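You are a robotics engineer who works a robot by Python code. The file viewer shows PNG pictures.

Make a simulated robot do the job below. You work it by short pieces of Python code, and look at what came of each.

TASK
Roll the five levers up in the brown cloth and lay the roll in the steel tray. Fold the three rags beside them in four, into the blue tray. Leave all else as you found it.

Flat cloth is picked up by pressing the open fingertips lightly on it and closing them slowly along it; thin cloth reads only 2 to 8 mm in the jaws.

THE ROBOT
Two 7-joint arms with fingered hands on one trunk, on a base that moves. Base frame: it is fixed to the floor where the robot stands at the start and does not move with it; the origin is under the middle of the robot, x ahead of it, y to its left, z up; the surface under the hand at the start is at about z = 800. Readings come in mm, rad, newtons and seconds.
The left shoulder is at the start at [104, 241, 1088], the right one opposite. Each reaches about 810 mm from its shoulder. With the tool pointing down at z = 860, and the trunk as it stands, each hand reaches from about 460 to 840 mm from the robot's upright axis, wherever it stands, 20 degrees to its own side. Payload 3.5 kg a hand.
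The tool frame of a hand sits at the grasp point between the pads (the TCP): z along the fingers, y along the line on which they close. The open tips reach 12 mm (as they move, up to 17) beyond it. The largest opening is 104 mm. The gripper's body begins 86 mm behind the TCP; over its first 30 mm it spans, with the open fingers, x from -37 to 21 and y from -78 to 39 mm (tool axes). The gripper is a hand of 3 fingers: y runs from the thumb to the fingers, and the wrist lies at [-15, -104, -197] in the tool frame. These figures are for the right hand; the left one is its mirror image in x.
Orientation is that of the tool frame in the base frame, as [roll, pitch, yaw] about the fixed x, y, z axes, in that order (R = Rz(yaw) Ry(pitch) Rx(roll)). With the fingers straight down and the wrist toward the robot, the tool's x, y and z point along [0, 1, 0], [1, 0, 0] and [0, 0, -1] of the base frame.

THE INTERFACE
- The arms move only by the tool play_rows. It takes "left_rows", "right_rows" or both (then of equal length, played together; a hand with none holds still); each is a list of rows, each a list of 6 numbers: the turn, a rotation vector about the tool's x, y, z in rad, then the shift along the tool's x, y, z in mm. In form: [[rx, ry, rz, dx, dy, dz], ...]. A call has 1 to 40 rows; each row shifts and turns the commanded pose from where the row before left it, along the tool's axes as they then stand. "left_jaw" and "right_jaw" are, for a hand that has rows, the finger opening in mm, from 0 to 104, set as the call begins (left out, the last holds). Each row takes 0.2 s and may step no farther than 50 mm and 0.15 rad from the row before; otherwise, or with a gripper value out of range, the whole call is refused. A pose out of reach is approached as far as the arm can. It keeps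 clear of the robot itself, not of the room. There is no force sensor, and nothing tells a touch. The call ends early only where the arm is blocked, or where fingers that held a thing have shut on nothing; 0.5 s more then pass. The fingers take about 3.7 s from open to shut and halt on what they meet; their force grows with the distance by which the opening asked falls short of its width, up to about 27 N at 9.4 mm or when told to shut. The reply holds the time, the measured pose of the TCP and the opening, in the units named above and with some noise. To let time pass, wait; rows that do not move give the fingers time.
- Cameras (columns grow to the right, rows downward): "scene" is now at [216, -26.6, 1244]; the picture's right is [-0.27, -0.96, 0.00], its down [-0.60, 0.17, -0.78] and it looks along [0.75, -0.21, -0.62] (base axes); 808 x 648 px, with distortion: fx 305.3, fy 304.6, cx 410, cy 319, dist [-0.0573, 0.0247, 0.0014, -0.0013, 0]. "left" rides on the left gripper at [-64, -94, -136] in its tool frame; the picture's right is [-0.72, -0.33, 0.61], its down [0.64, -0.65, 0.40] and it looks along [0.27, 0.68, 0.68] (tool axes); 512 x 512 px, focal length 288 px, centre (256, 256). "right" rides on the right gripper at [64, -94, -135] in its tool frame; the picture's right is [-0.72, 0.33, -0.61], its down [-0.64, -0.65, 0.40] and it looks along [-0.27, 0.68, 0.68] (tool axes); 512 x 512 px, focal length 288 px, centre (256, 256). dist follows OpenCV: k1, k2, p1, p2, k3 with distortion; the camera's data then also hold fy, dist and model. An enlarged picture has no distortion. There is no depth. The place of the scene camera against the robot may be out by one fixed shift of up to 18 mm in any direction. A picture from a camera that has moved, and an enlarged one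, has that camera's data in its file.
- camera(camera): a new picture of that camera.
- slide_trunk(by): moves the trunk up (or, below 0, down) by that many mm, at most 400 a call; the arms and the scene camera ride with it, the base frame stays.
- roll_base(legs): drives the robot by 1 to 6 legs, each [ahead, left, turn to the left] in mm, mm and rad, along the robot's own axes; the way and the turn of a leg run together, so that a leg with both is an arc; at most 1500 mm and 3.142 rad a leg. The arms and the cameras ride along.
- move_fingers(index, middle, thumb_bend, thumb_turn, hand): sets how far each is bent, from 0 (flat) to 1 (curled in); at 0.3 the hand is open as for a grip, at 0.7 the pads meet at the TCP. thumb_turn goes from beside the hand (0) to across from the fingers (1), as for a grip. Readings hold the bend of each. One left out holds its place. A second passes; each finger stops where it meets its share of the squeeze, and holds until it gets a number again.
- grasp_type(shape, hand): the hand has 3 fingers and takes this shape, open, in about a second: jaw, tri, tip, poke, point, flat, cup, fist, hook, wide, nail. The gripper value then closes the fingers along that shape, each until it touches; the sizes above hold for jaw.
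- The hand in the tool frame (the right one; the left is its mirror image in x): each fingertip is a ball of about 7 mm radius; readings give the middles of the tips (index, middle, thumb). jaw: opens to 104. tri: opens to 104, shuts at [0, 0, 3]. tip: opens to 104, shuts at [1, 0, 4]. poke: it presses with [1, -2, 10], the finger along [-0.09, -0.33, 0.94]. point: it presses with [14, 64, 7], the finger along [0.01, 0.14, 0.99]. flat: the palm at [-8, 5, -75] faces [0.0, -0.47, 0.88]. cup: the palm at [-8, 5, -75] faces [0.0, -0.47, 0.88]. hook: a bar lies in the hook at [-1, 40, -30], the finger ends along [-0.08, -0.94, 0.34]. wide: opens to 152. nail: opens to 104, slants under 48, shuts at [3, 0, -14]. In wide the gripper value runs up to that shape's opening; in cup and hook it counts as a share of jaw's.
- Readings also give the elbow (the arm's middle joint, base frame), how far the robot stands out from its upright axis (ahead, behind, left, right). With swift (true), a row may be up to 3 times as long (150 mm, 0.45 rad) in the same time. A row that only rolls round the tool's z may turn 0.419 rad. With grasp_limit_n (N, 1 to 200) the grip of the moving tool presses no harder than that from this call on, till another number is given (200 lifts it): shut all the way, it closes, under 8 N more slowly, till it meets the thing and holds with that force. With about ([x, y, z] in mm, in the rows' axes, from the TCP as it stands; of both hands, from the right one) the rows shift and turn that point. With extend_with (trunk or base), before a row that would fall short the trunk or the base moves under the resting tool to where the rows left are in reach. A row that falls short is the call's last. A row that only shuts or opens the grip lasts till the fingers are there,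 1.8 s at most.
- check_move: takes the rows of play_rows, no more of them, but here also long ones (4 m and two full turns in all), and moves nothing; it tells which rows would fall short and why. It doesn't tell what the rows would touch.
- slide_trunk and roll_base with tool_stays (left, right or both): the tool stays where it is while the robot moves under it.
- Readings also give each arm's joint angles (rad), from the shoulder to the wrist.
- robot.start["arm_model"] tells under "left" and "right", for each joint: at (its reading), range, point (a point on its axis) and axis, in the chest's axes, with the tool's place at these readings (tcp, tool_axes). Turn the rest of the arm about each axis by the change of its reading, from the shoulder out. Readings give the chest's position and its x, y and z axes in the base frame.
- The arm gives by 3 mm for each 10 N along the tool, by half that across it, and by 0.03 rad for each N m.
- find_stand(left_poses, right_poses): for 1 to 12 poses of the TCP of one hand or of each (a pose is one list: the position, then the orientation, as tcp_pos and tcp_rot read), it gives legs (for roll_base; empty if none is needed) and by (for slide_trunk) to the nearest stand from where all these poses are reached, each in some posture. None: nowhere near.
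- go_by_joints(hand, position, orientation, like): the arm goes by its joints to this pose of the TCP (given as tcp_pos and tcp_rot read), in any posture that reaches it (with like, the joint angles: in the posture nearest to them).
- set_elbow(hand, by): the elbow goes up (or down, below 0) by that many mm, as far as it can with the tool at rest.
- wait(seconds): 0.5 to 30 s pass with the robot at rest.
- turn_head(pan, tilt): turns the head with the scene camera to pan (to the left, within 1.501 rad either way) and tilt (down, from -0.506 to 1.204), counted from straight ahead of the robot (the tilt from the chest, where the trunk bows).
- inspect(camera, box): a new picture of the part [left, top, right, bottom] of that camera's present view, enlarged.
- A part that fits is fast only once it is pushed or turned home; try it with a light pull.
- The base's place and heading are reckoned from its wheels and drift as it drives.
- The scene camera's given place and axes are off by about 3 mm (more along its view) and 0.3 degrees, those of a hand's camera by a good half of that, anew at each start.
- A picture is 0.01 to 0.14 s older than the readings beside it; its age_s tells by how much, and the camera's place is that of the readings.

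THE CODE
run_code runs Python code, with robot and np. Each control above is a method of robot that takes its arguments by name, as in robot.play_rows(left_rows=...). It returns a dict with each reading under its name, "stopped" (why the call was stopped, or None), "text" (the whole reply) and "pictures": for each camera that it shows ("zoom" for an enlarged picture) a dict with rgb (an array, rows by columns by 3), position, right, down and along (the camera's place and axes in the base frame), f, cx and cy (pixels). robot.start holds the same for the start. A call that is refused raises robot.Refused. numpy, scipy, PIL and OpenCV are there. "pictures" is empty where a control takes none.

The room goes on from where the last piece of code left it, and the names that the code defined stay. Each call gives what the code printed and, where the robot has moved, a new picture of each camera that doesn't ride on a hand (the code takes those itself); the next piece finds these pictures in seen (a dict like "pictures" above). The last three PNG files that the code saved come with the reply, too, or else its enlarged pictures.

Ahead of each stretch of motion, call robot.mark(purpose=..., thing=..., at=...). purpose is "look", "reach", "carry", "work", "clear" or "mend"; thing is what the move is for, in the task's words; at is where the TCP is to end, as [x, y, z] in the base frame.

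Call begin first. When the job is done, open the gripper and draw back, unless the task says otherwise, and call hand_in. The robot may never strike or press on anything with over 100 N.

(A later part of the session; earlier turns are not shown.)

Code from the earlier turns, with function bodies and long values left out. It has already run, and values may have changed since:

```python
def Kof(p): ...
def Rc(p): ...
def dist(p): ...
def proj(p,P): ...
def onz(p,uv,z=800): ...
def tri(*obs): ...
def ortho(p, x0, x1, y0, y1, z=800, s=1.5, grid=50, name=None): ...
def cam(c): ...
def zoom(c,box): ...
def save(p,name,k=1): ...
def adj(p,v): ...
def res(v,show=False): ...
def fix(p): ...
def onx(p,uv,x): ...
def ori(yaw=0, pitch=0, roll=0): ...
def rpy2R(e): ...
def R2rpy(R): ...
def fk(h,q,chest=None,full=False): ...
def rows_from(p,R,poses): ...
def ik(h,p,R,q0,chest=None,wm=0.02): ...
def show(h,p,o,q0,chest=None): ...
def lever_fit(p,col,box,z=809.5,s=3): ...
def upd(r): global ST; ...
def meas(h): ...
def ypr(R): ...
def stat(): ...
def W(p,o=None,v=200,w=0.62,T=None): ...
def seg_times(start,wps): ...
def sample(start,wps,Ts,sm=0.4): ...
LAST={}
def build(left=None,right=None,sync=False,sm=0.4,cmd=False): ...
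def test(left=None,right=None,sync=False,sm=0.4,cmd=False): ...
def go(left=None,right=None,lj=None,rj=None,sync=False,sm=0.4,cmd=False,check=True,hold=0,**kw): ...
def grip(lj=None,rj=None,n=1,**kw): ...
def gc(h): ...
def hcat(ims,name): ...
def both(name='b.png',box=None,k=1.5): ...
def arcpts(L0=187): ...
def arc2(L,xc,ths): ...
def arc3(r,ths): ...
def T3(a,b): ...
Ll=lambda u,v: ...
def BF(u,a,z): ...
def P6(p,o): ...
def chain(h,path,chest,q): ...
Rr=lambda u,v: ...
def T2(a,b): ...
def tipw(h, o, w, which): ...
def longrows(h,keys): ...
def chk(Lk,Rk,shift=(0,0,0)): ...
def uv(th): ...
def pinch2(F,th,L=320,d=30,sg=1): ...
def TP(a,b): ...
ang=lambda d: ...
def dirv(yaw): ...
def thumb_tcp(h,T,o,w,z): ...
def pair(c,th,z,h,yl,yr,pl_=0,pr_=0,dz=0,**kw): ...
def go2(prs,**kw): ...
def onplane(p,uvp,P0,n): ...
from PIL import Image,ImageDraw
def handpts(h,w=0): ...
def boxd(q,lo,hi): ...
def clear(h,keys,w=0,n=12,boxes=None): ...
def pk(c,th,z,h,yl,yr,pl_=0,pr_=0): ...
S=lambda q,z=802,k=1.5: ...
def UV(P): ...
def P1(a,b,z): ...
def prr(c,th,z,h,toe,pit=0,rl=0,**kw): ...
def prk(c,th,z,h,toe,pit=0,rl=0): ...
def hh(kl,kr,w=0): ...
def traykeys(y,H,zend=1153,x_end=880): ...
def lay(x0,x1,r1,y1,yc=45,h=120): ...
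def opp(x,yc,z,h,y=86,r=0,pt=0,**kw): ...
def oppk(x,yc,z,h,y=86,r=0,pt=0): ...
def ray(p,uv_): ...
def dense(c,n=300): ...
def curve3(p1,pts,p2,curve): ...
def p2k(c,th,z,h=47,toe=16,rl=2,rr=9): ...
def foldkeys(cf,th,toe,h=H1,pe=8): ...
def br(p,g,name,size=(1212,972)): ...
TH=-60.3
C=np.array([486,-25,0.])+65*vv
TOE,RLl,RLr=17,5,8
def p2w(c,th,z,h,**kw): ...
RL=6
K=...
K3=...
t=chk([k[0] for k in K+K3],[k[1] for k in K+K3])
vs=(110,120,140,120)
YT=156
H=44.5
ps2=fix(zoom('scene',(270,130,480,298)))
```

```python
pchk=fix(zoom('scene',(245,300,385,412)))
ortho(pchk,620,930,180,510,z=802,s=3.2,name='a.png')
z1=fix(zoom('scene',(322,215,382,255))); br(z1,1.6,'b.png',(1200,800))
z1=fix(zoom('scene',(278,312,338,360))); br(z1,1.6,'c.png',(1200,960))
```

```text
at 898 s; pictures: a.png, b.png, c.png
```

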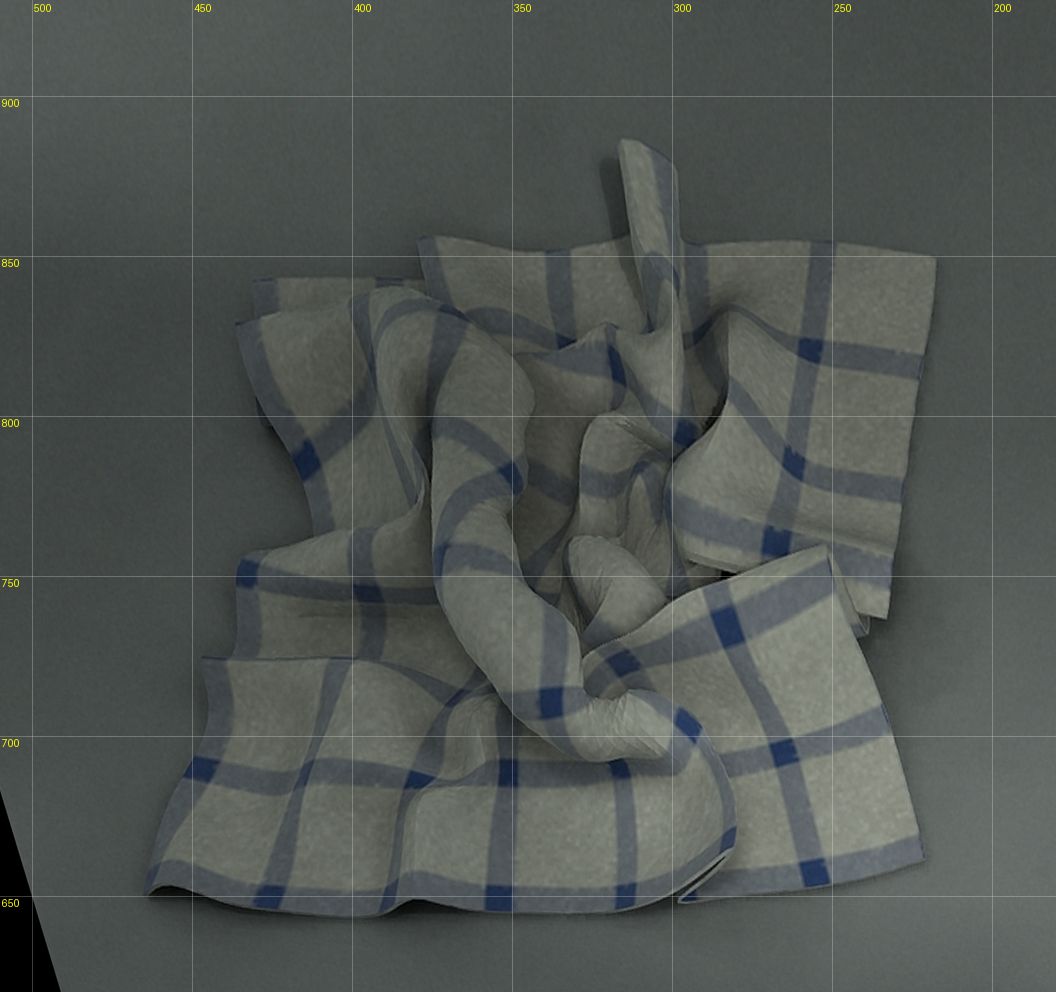

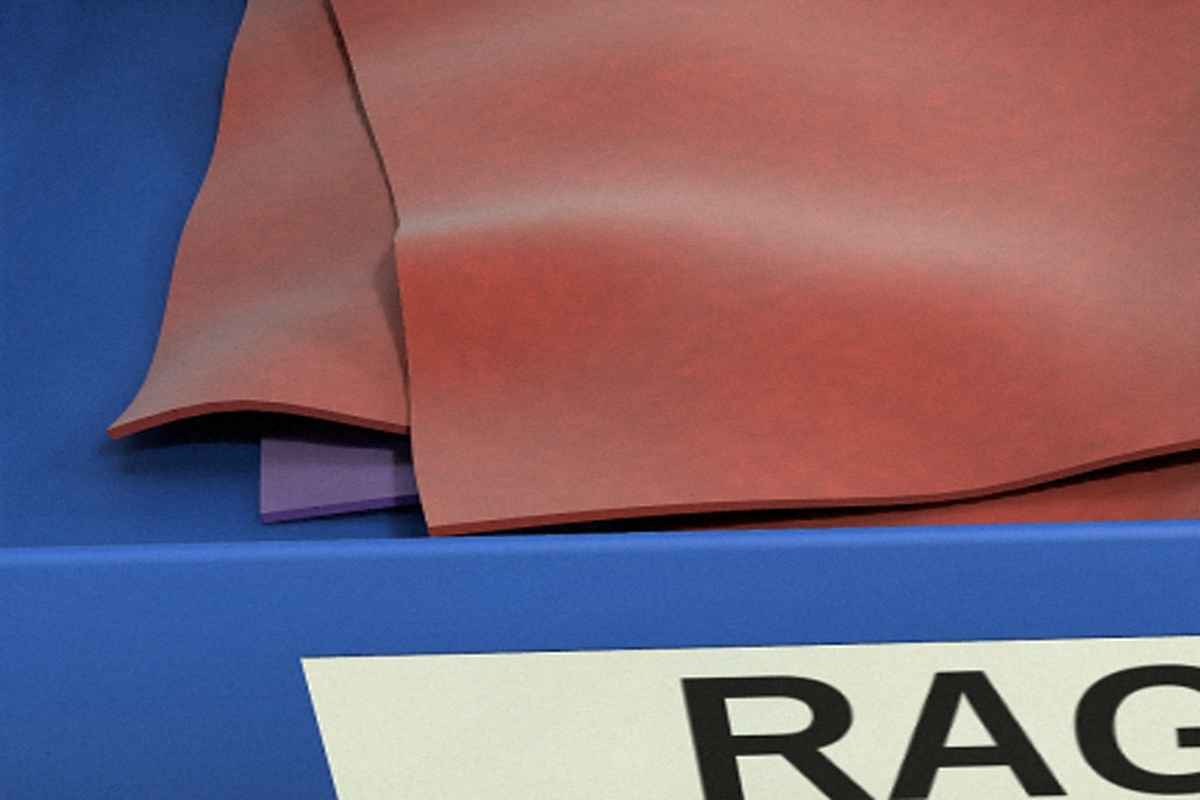

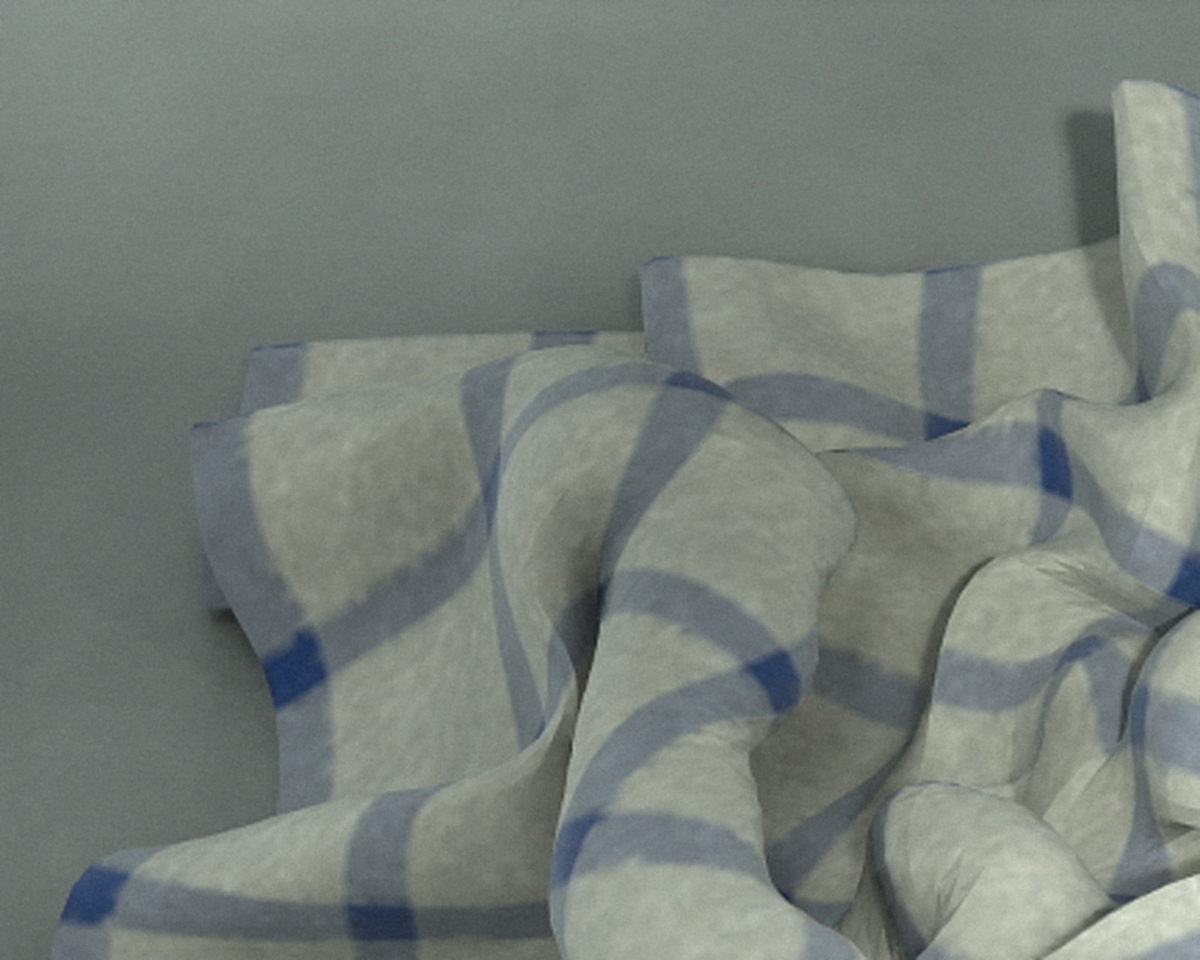

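```python
oL,oR=(-62,18),(62,18)
TL,TR=np.array([662,451.]),np.array([672,234.])
pL=thumb_tcp('left',TL,oL,44,808.5); pR=thumb_tcp('right',TR,oR,44,808.5)
eL=thumb_tcp('left',(450,322),(-75,18),44,808.5); eR=thumb_tcp('right',(450,46),(70,18),44,808.5)
Lk=[((770,215,1245),(-20,20,-3)),((610,290,1232),(-40,20)),((615,385,990),(-58,18)),(pL+[0,0,18],oL),(pL,oL),(eL,(-75,18))]
Rk=[((770,90,1245),(20,20,3)),((610,140,1232),(40,20)),((620,225,990),(58,18)),(pR+[0,0,18],oR),(pR,oR),(eR,(70,18))]
t=chk(Lk,Rk); print(t[:300])
print(clear('left',Lk,44),clear('right',Rk,44),[hh(a,b,44) for a,b in zip(Lk,Rk)])
assert 'every row' in t
robot.mark(purpose='reach',thing='checked rag',at=np.round(pL).tolist())
vs=(220,240,240,170)
go(left=[W(*k,v=s) for k,s in zip(Lk,vs)],right=[W(*k,v=s) for k,s in zip(Rk,vs)],lj=44,rj=44,sync=True,cmd=True)
both('a.png')
pz=fix(zoom('scene',(225,295,435,463))); save(pz,'b.png',1.5)
```

```text
every row is in reach
left fingertips at the last pose, as now bent (base frame): [[458.0, 272.0, 823.0], [474.0, 276.0, 823.0], [452.0, 315.0, 810.0]]
right fingertips at the last pose, as now bent (base frame): [[463.0, 95.0, 822.0], [479.0, 90.0, 823.0], [454.0, 52.0, 809.0]]
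(40, 1, array([ 612.,  333., 1122.])) (23, 4, array([ 617.,  202., 1056.])) [67, 79, 80, 88, 88, 142]
left at [675.6 425.8 839.5] [-61.8  18.1  -0.2] err [ 0.6 -0.8  0.9] w 43.8 tips [[-6.4, 29.4, 3.6], [11.5, 28.6, 4.3], [0.0, -31.2, 2.7]]
right at [684.7 257.3 838.6] [62.  17.9  0.2] err [-0.3 -1.1 -0. ] w 42.0 tips [[5.8, 28.9, 3.7], [-11.4, 28.8, 4.6], [-0.1, -30.3, 3.1]]
["left joints allow a turn about the tool's z of: [0.175, -0.698]", "right joints allow a turn about the tool's z of: [0.175, 0.0]"]
at 903 s; pictures: scene, a.png, b.png
```

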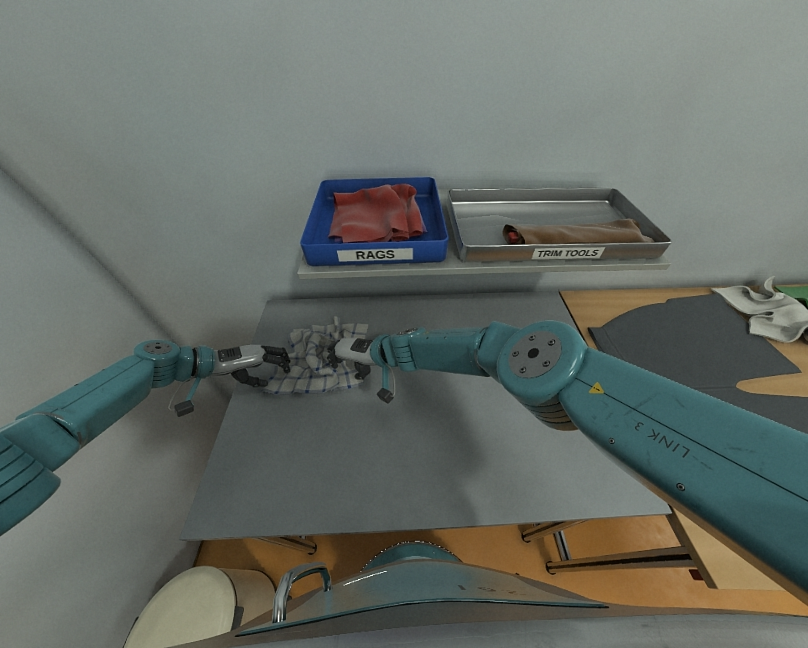

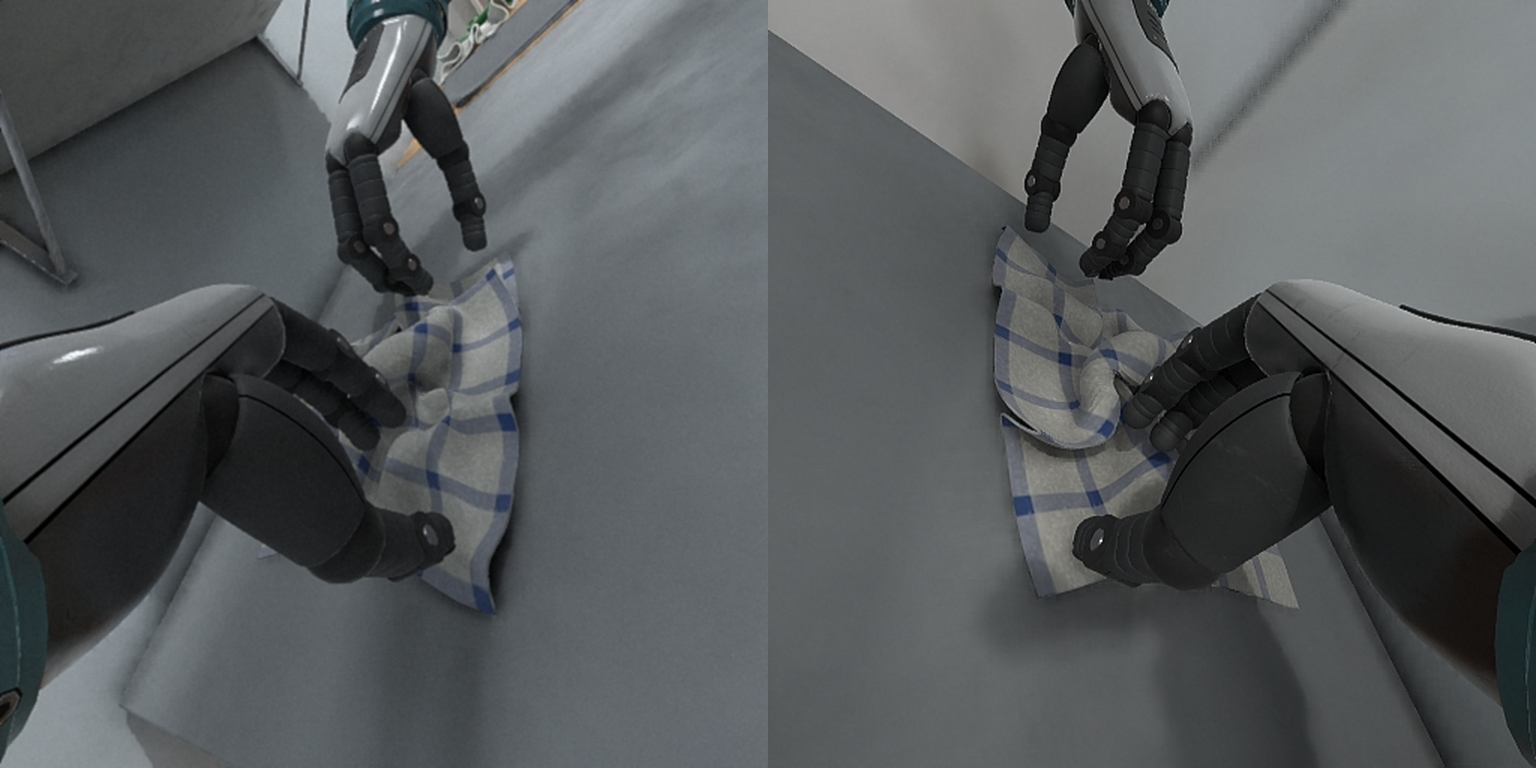

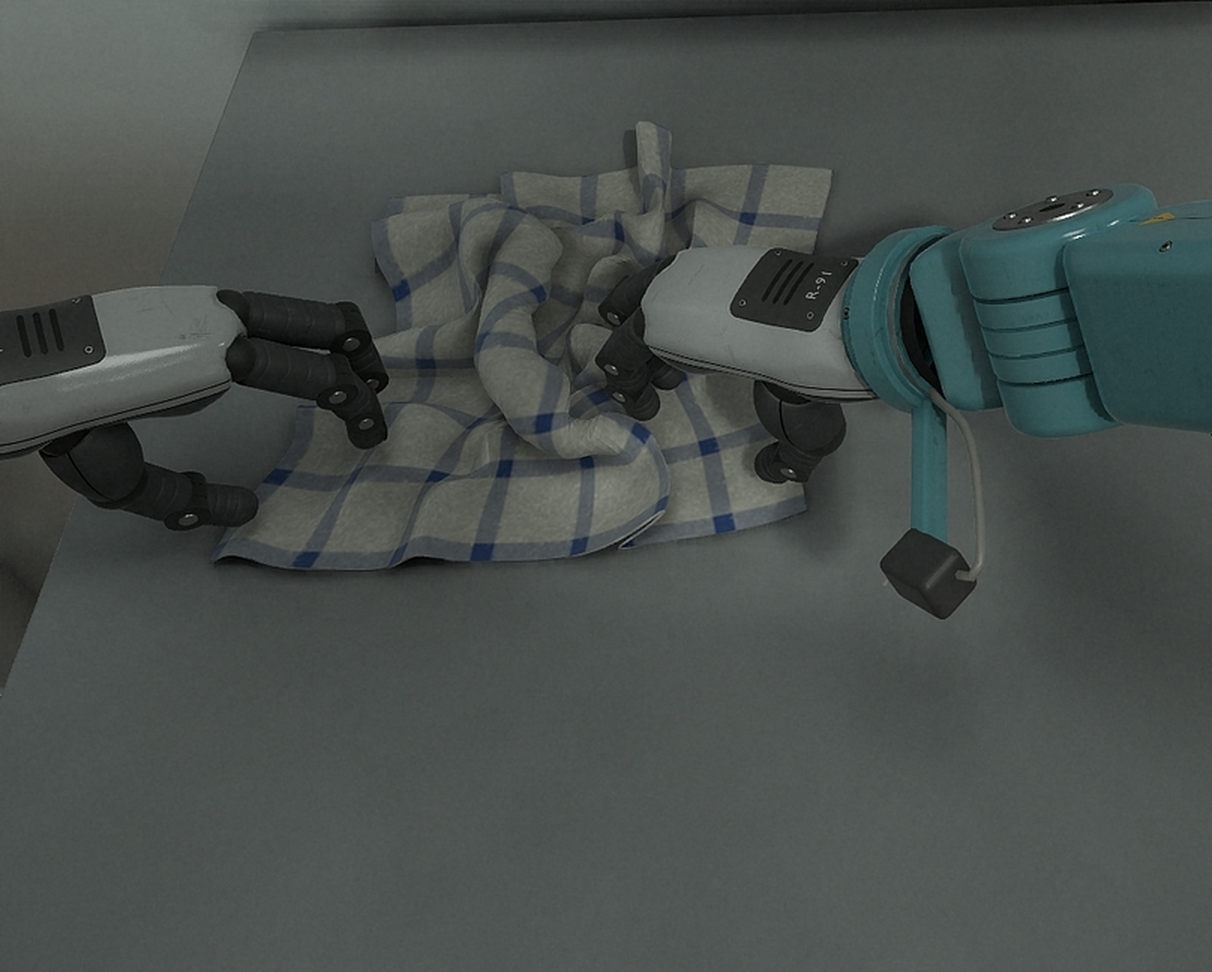

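```python
pl,pr=cam('left'),cam('right')
cl=onz(pl,np.array((494,613))/1.5,804)[0]; cr=onz(pr,np.array((1036-768,597))/1.5,802)[0]
print(cl,cr)
TL=cl[:2]+[11,-13]; TR=cr[:2]+[10,14]
pL=thumb_tcp('left',TL,oL,44,808.3); pR=thumb_tcp('right',TR,oR,44,808.3)
eL=thumb_tcp('left',(450,320),(-75,18),44,808.3); eR=thumb_tcp('right',(450,46),(70,18),44,808.3)
go(left=[W(pL+[0,0,8],oL,v=50),W(pL,oL,v=30)],right=[W(pR+[0,0,8],oR,v=50),W(pR,oR,v=30)],sync=True,cmd=True)
robot.mark(purpose='work',thing='checked rag',at=np.round(eL).tolist())
go(left=[W(eL,(-75,18),v=80)],right=[W(eR,(70,18),v=80)],sync=True,cmd=True)
both('a.png')
pz=fix(zoom('scene',(260,335,520,543))); save(pz,'b.png',1.5)
ortho(pz,400,760,-20,400,z=802,s=2.4,name='c.png')
```

```text
[651.5 467.9 804. ] [660.1 219.8 802. ]
left at [675.3 429.7 821.7] [-62.2  18.   -0.1] err [-0.1 -0.9  1.3] w 44.0 tips [[-6.4, 29.4, 3.6], [11.5, 28.6, 4.3], [0.1, -28.4, 3.4]]
right at [683.4 257.  821.8] [62.  17.8  0. ] err [ 0.3 -1.1  1.4] w 42.0 tips [[5.8, 28.9, 3.7], [-11.4, 28.8, 4.6], [0.0, -28.9, 2.4]]
["left joints allow a turn about the tool's z of: [0.0, -0.873]", "right joints allow a turn about the tool's z of: [0.873, 0.0]"]
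left at [457.3 293.3 822. ] [-75.1  18.2   0. ] err [ 0.2 -0.   1.6] w 44.2 tips [[-6.4, 29.4, 3.6], [11.5, 28.6, 4.3], [-0.6, -29.9, 3.0]]
right at [460.1  71.8 822.7] [70.  17.8  0.1] err [ 0.7 -0.1  2.3] w 43.1 tips [[5.8, 28.9, 3.7], [-11.4, 28.8, 4.6], [-0.6, -29.9, 3.1]]
["left joints allow a turn about the tool's z of: [4.014, -1.571]", "right joints allow a turn about the tool's z of: [1.92, -4.538]"]
at 909 s; pictures: scene, a.png, b.png, c.png
```

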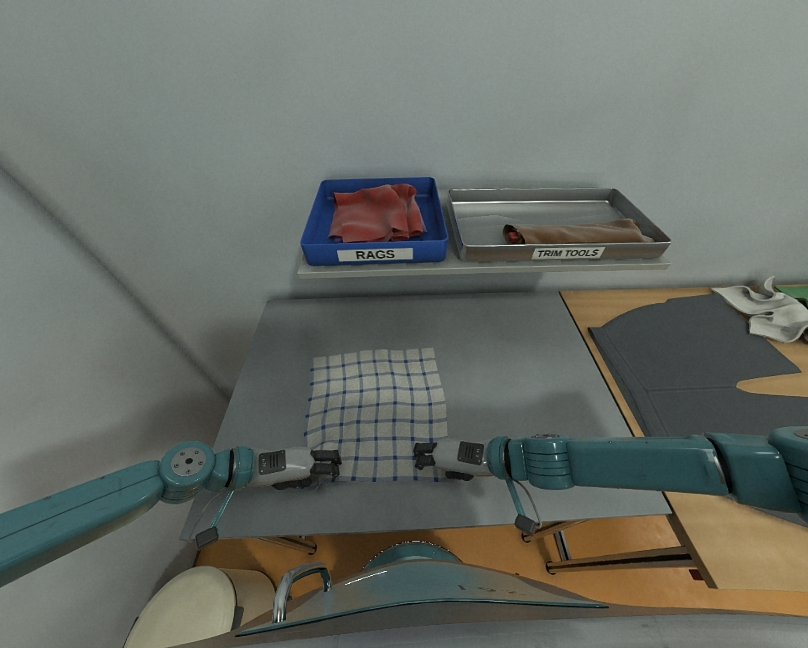

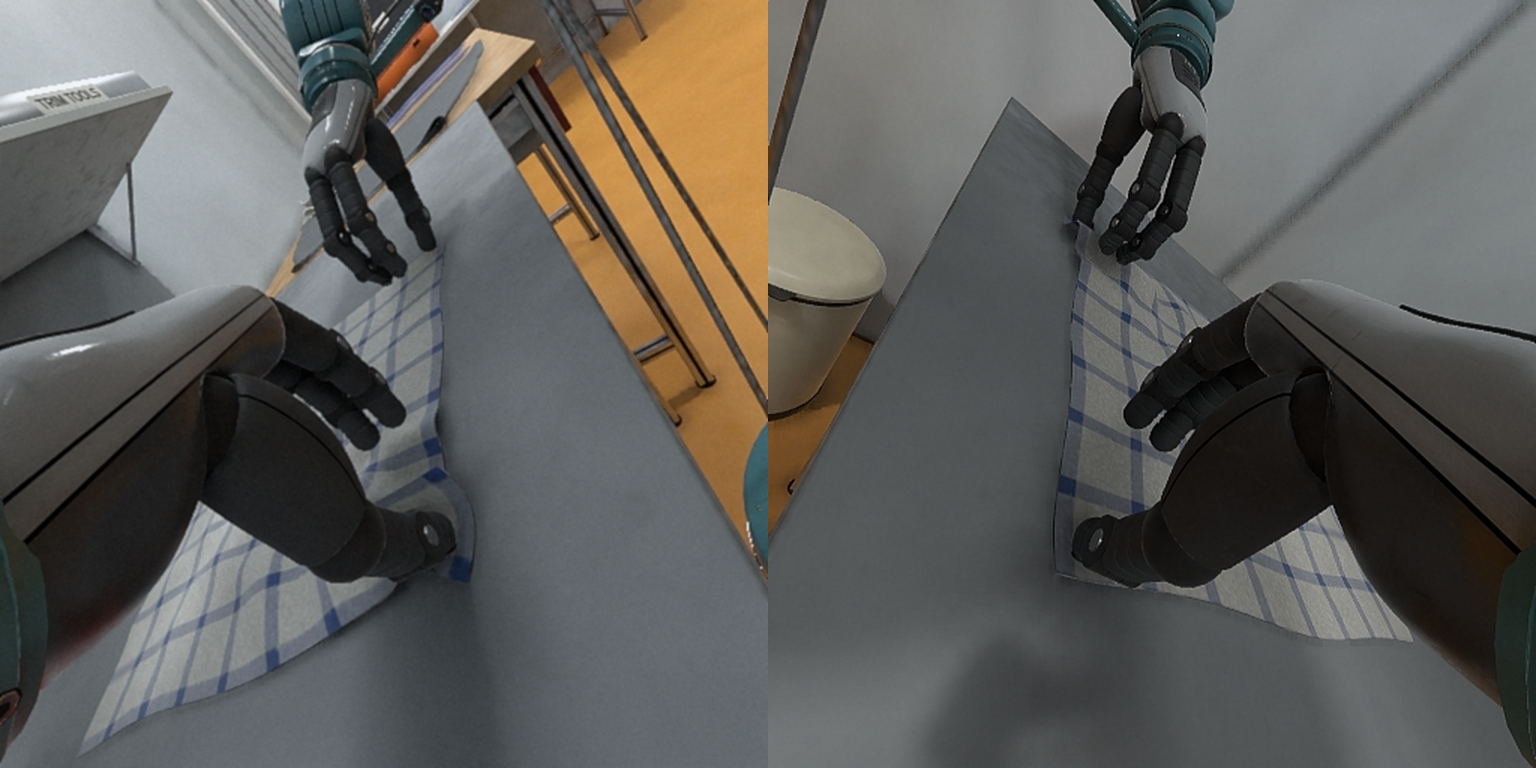

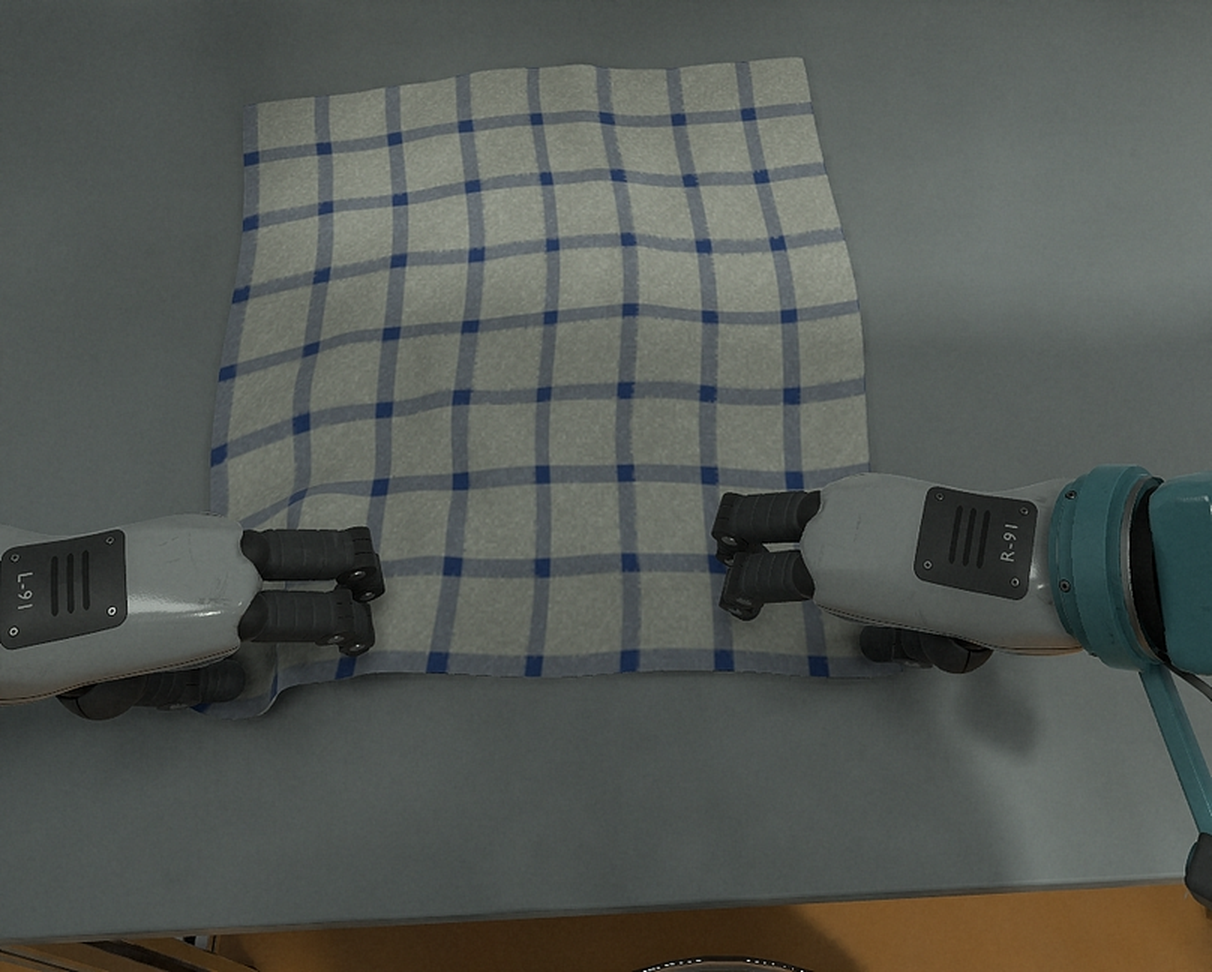

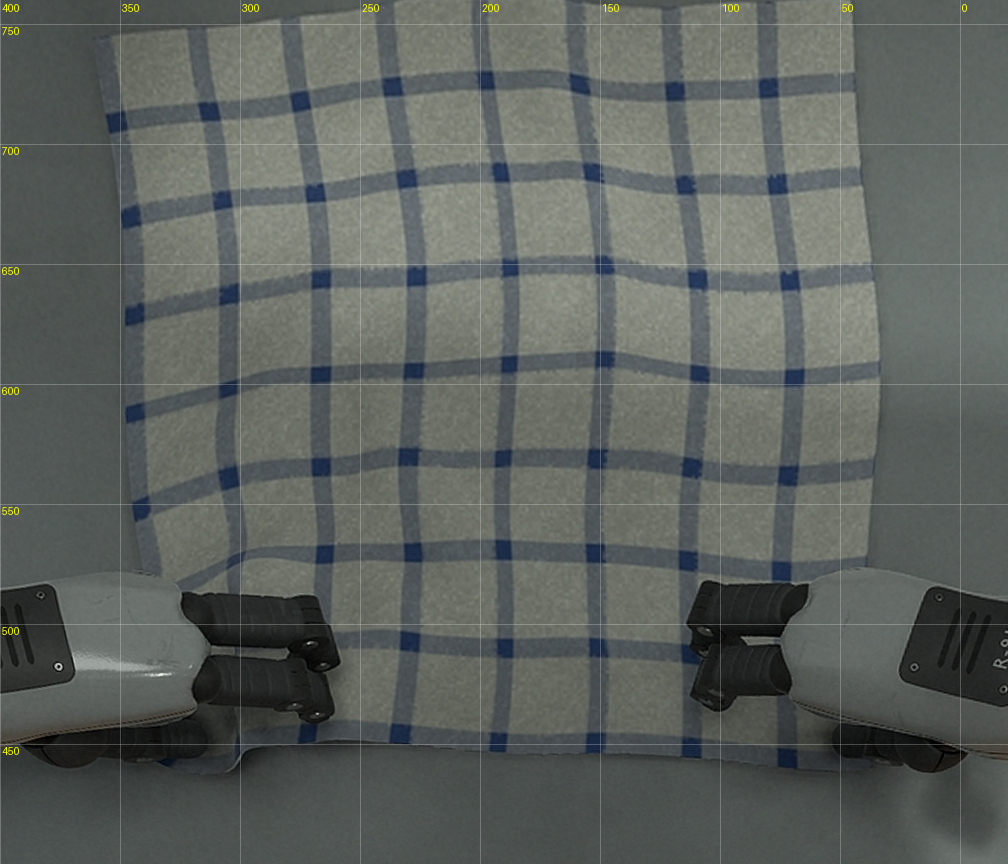

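```python
C1=np.array([595,190.5]); TH1=2; H1=130.5; T1=21
def foldkeys(cf,th,toe,h=H1,pe=10):
    u,v=uv(th); cf=np.array([cf[0],cf[1],0.])
    return [prk(cf+168*u,th,982,h,toe,38),prk(cf+164*u,th,950,h,toe,38),prk(cf+118*u,th,918,h,toe,36),prk(cf+55*u,th,864,h,toe,26),prk(cf+5*u,th,825,h,toe,pe)]
for th,cf,toe in ((22,(512,35),16),(24,(515,60),18),(22,(512,90),16)):
  for dd in (-15,10):
    K=[prk(C1,TH1,850,H1,T1),prk(C1,TH1,809,H1,T1),prk(C1,TH1,900,H1,T1,5),prk((610,150),10,985,H1,toe,25)]+foldkeys(cf,th,toe,H1)
    u,v=uv(th); c2=np.array([*cf,0])+(55+dd)*u
    K2=[prk(np.array([*cf,0])-15*u,th,826,H1,toe+6,3),prk(np.array([*cf,0])+10*u,th,870,H1,toe+10,0),prk(c2,th-50,880,95,16,0,4),p2k(c2,th-90,850,55,17,5,8),p2k(c2,th-90,810,47,17,5,8),p2k(c2,th-90,965,47,17,5,8),prk((570,110),(th-90)/2,1030,47,16,8,5.5),prk((575,135),0,1200,47,16,22,5.5)]
    KK=K+K2
    print(th,cf,dd,clear('right',[k[1] for k in K])[0],chk([k[0] for k in KK],[k[1] for k in KK])[:130].split('left fingertips')[0].replace('\n',' | '))
robot.mark(purpose='reach',thing='checked rag',at=[590,321,809])
pl0,pr0=LAST['left'][0],LAST['right'][0]
a,b=prr(C1,TH1,850,H1,T1+6,3,v=170); a2,b2=prr(C1,TH1,823,H1,T1,0,v=70)
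go(left=[W(pl0+[0,10,0],(-75,18),v=50),W(pl0+[6,14,26],(-72,16),v=90),a,a2],right=[W(pr0+[0,-2,0],(70,18),v=50),W(pr0+[6,-3,26],(67,16),v=90),b,b2],sync=True,cmd=True,lj=54,rj=54)
both('a.png')
pz=fix(zoom('scene',(260,320,520,528))); save(pz,'b.png',1.5)
```

```text
22 (512, 35) -15 13 every row is in reach | 
22 (512, 35) 10 13 every row is in reach | 
24 (515, 60) -15 12 every row is in reach | 
24 (515, 60) 10 12 every row is in reach | 
22 (512, 90) -15 13 every row is in reach | 
22 (512, 90) 10 13 every row is in reach | 
left at [590.6 320.4 822.9] [-18.9  -0.2  -0.1] err [ 0.2 -0.5 -0.1] w 55.2 tips [[-5.7, 34.6, 3.6], [11.3, 33.9, 4.1], [0.1, -34.7, 2.8]]
right at [600.4  59.5 823.4] [23.2  0.1  0. ] err [ 0.8 -0.6  0.4] w 55.0 tips [[6.3, 33.4, 4.0], [-11.4, 33.4, 4.3], [0.2, -35.4, 2.7]]
["left joints allow a turn about the tool's z of: [3.316, -3.316]", "right joints allow a turn about the tool's z of: [1.92, -0.698]"]
at 912 s; pictures: scene, a.png, b.png
```

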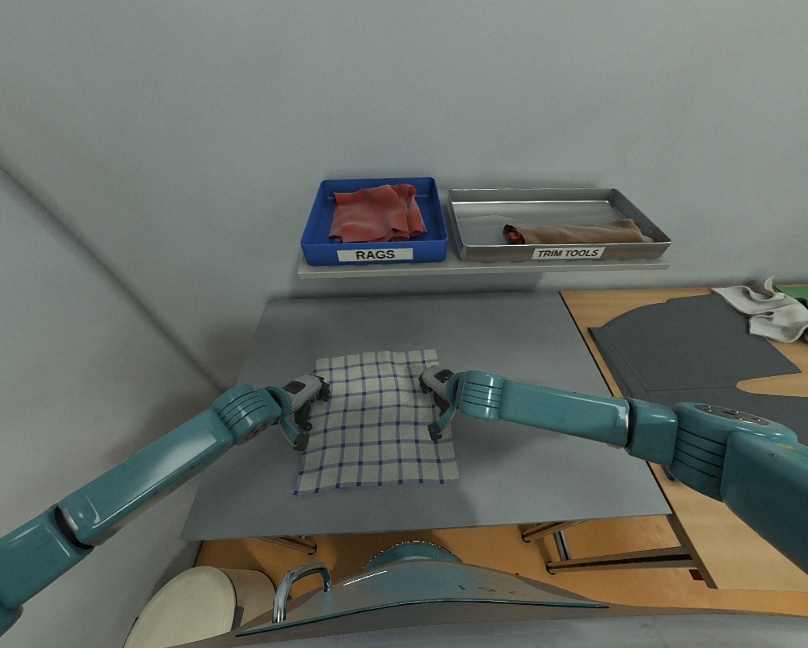

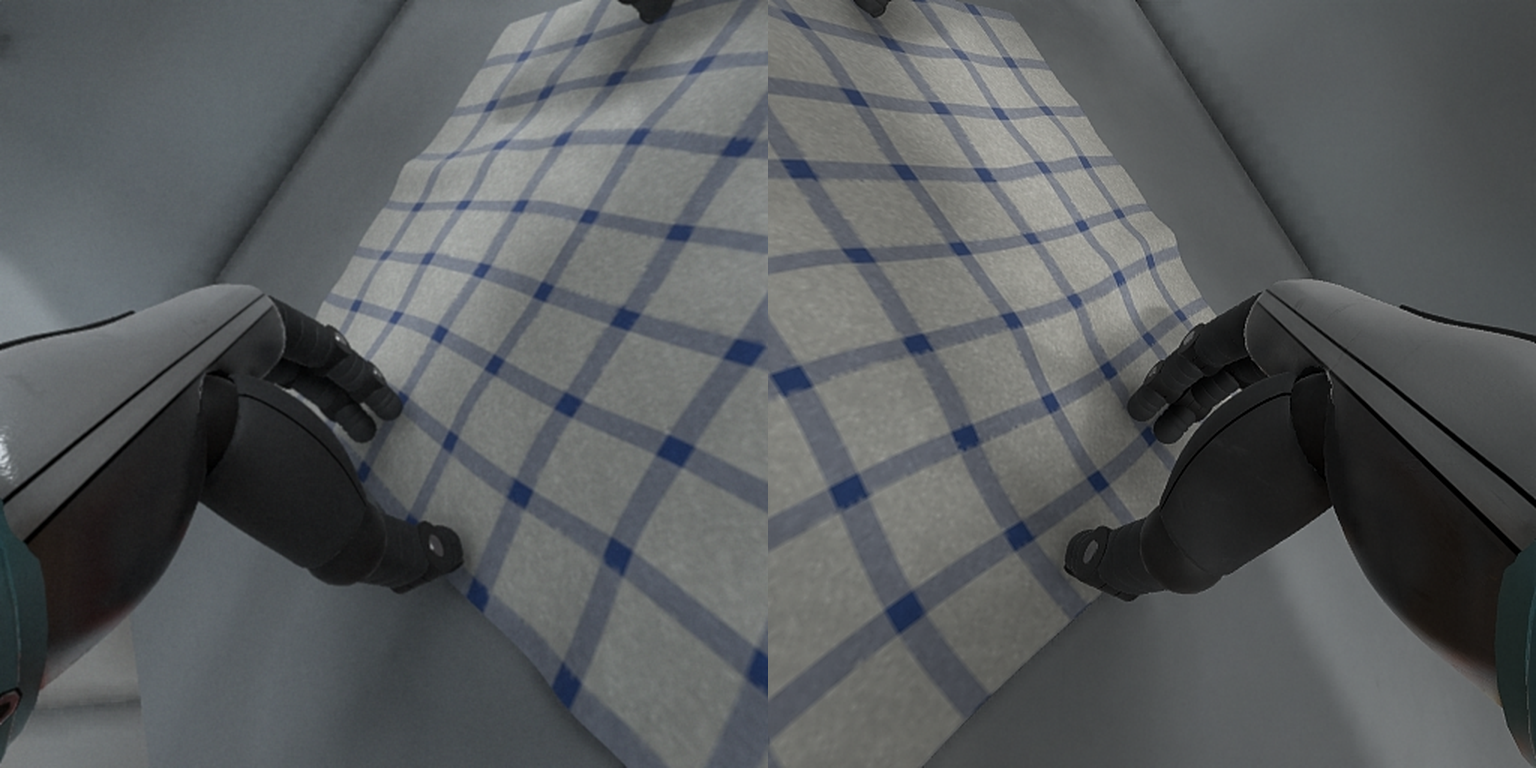

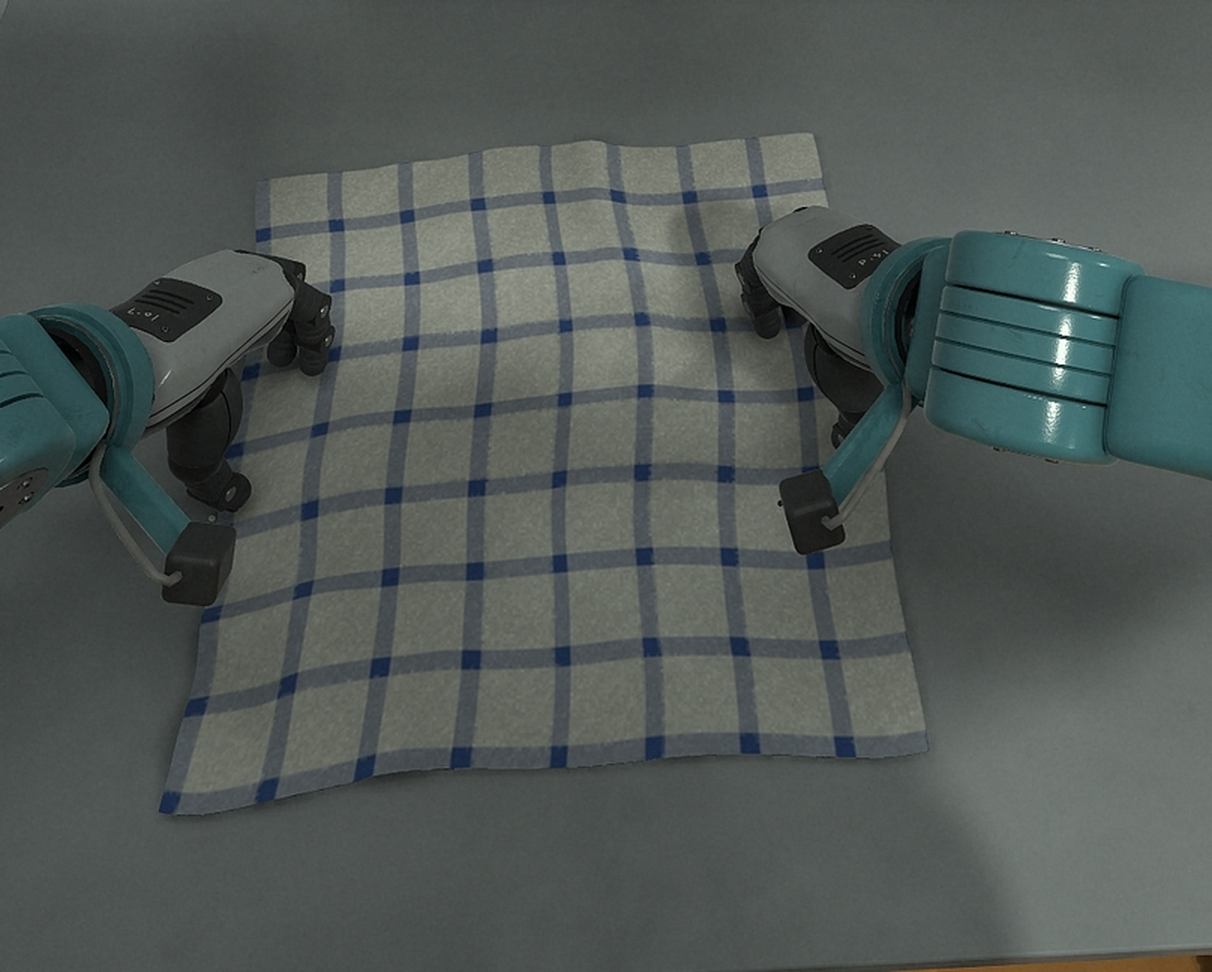

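```python
pl,pr=cam('left'),cam('right')
Z=lambda q:np.round(onz(pz,np.array(q)/1.5,802)[0][:2],1)
print('corners',Z((159,812)),Z((929,750)),Z((257,180)),Z((813,133)),'stripe',Z((235,452)),Z((320,430)),Z((805,394)))
for q in ((412,520),(451,441),(478,597),(468,602),(364,470),(560,697)): print('L',q,onz(pl,np.array(q)/1.5,802)[0][:2])
for q in ((1100,482),(1019,537),(1148,435),(1085,608),(985,705),(1165,530)): print('R',q,onz(pr,(np.array(q)-[768,0])/1.5,802)[0][:2])
```

```text
corners [430.8 344.5] [436.4  26.1] [739.9 352.2] [755.3  40.1] stripe [582.8 338.6] [591.7 299.1] [597.6  61.4]
L (412, 520) [585.9 337.3]
L (451, 441) [593.2 300.3]
L (478, 597) [544.7 338.6]
L (468, 602) [546.5 342.6]
L (364, 470) [625.4 337.9]
L (560, 697) [508.4 340.7]
R (1100, 482) [598.4  60.5]
R (1019, 537) [556.6  62.6]
R (1148, 435) [637.1  64.5]
R (1085, 608) [563.5  27. ]
R (985, 705) [521.9  28.7]
R (1165, 530) [614.5  25. ]
at 912 s; pictures: none, as the robot has not moved
```

```python
C1=np.array([590.5,184]); H1=132
go2([prr(C1,TH1,816,H1,T1,0,v=40),prr(C1,TH1,809.3,H1,T1,0,v=25)],cmd=True)
go2([prr(C1,TH1,809.3,H1,T1,0,T=0.8)],lj=36,rj=36,cmd=True)
both('a.png')
pz=fix(zoom('scene',(260,320,520,528))); save(pz,'b.png',1.5)
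```

```text
left at [587.  315.3 812.6] [-19.   -0.1  -0.1] err [ 1.1 -0.6  3.3] w 55.2 tips [[-5.7, 34.6, 3.6], [11.3, 33.9, 4.1], [0.1, -34.7, 2.8]]
right at [597.1  52.1 813. ] [23.2  0.3 -0. ] err [2.  0.  3.7] w 55.2 tips [[6.3, 33.4, 4.0], [-11.4, 33.4, 4.3], [-0.6, -36.2, 2.6]]
["left joints allow a turn about the tool's z of: [3.142, -3.316]", "right joints allow a turn about the tool's z of: [1.92, -0.698]"]
left at [587.  314.7 812.5] [-19.   -0.   -0.1] err [ 1.1 -1.2  3.2] w 20.7 tips [[-5.2, 14.7, 3.9], [10.5, 16.9, 4.0], [0.6, -17.7, 2.2]]
right at [597.3  52.4 812.6] [23.3  0.4  0.1] err [2.2 0.3 3.3] w 20.2 tips [[5.8, 13.5, 2.9], [-10.5, 15.6, 3.6], [0.5, -16.3, 2.4]]
["left joints allow a turn about the tool's z of: [3.142, -3.316]", "right joints allow a turn about the tool's z of: [1.92, -0.698]"]
at 916 s; pictures: scene, a.png, b.png
```

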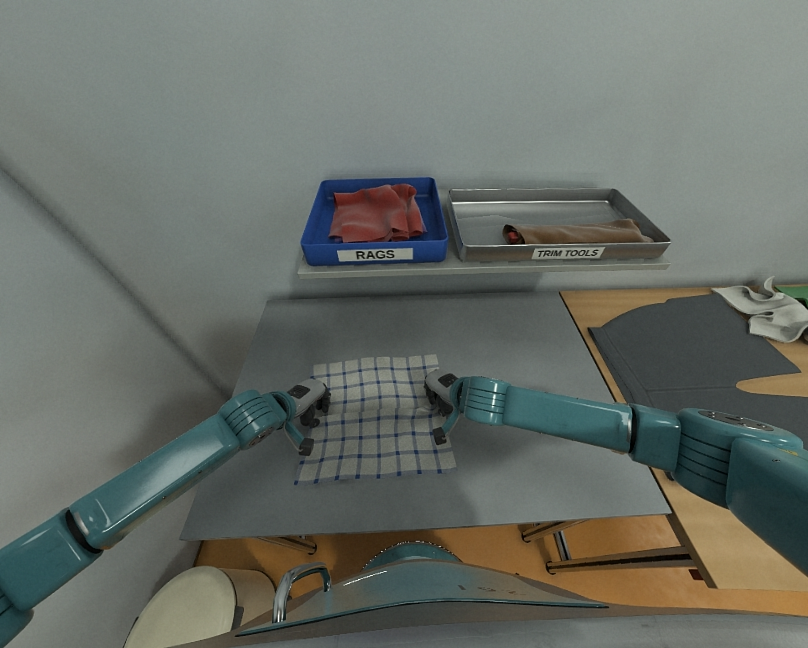

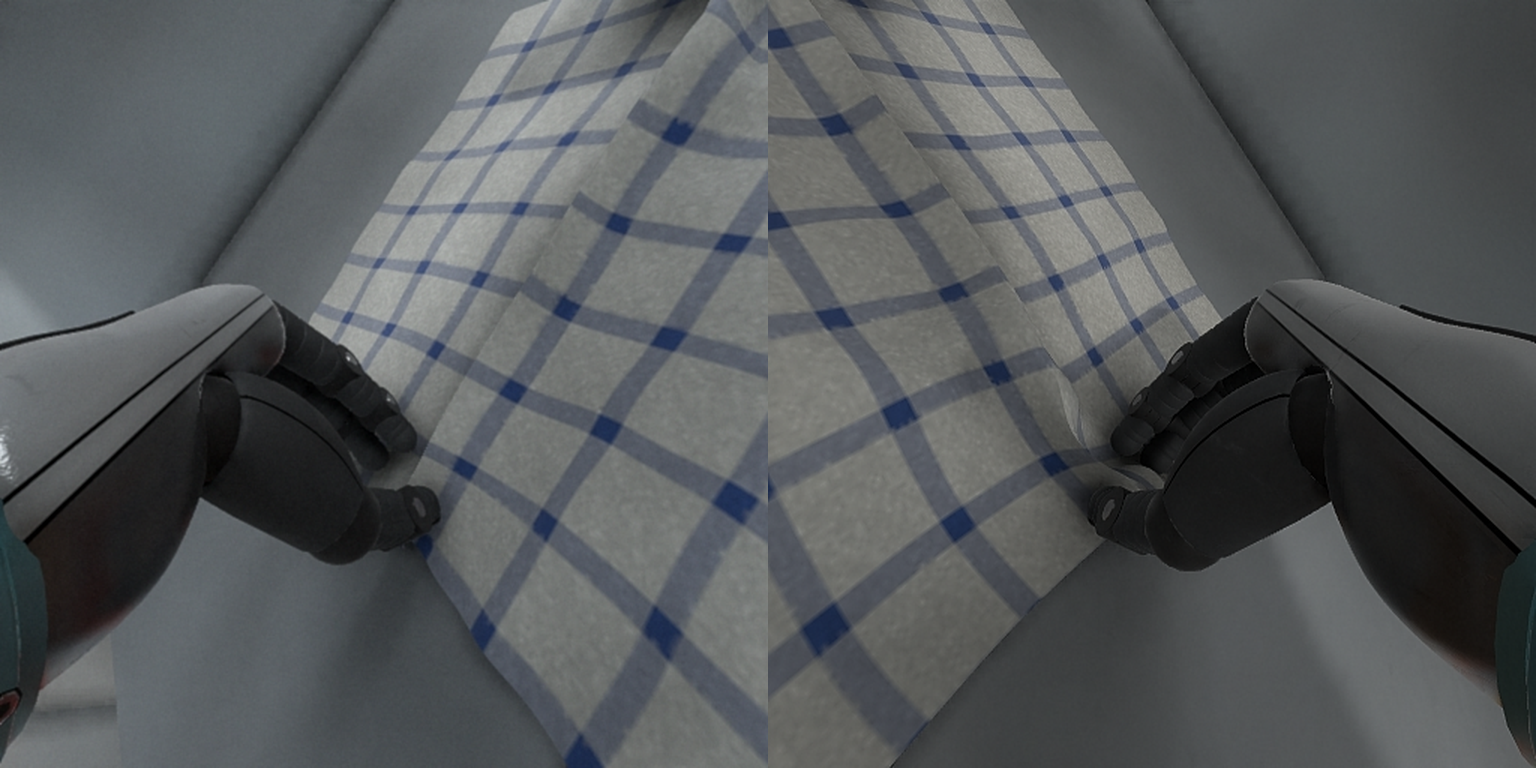

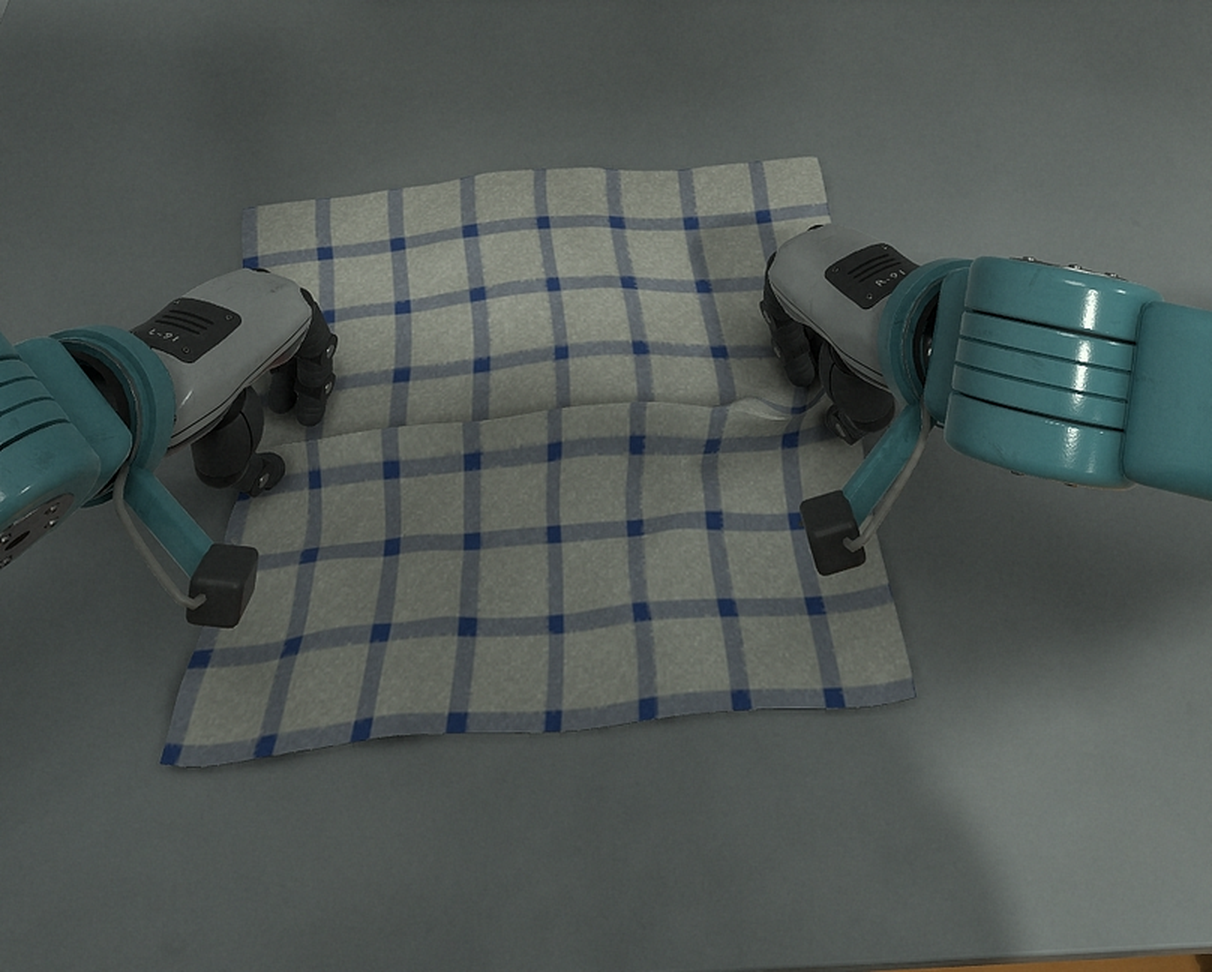

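```python
a=zoom('left',(225,255,345,385)); b=zoom('right',(167,255,287,385))
f=lambda p,g:Image.fromarray(np.clip(p['rgb']*g,0,255).astype(np.uint8)).resize((720,780),Image.LANCZOS)
hcat([f(a,1.8),f(b,2.1)],'a.png')
a=zoom('scene',(295,395,355,445)); b=zoom('scene',(400,380,460,430))
f=lambda p,g:Image.fromarray(np.clip(p['rgb']*g,0,255).astype(np.uint8)).resize((720,600),Image.LANCZOS)
hcat([f(a,1.9),f(b,1.9)],'b.png')
```

```text
at 916 s; pictures: a.png, b.png
```

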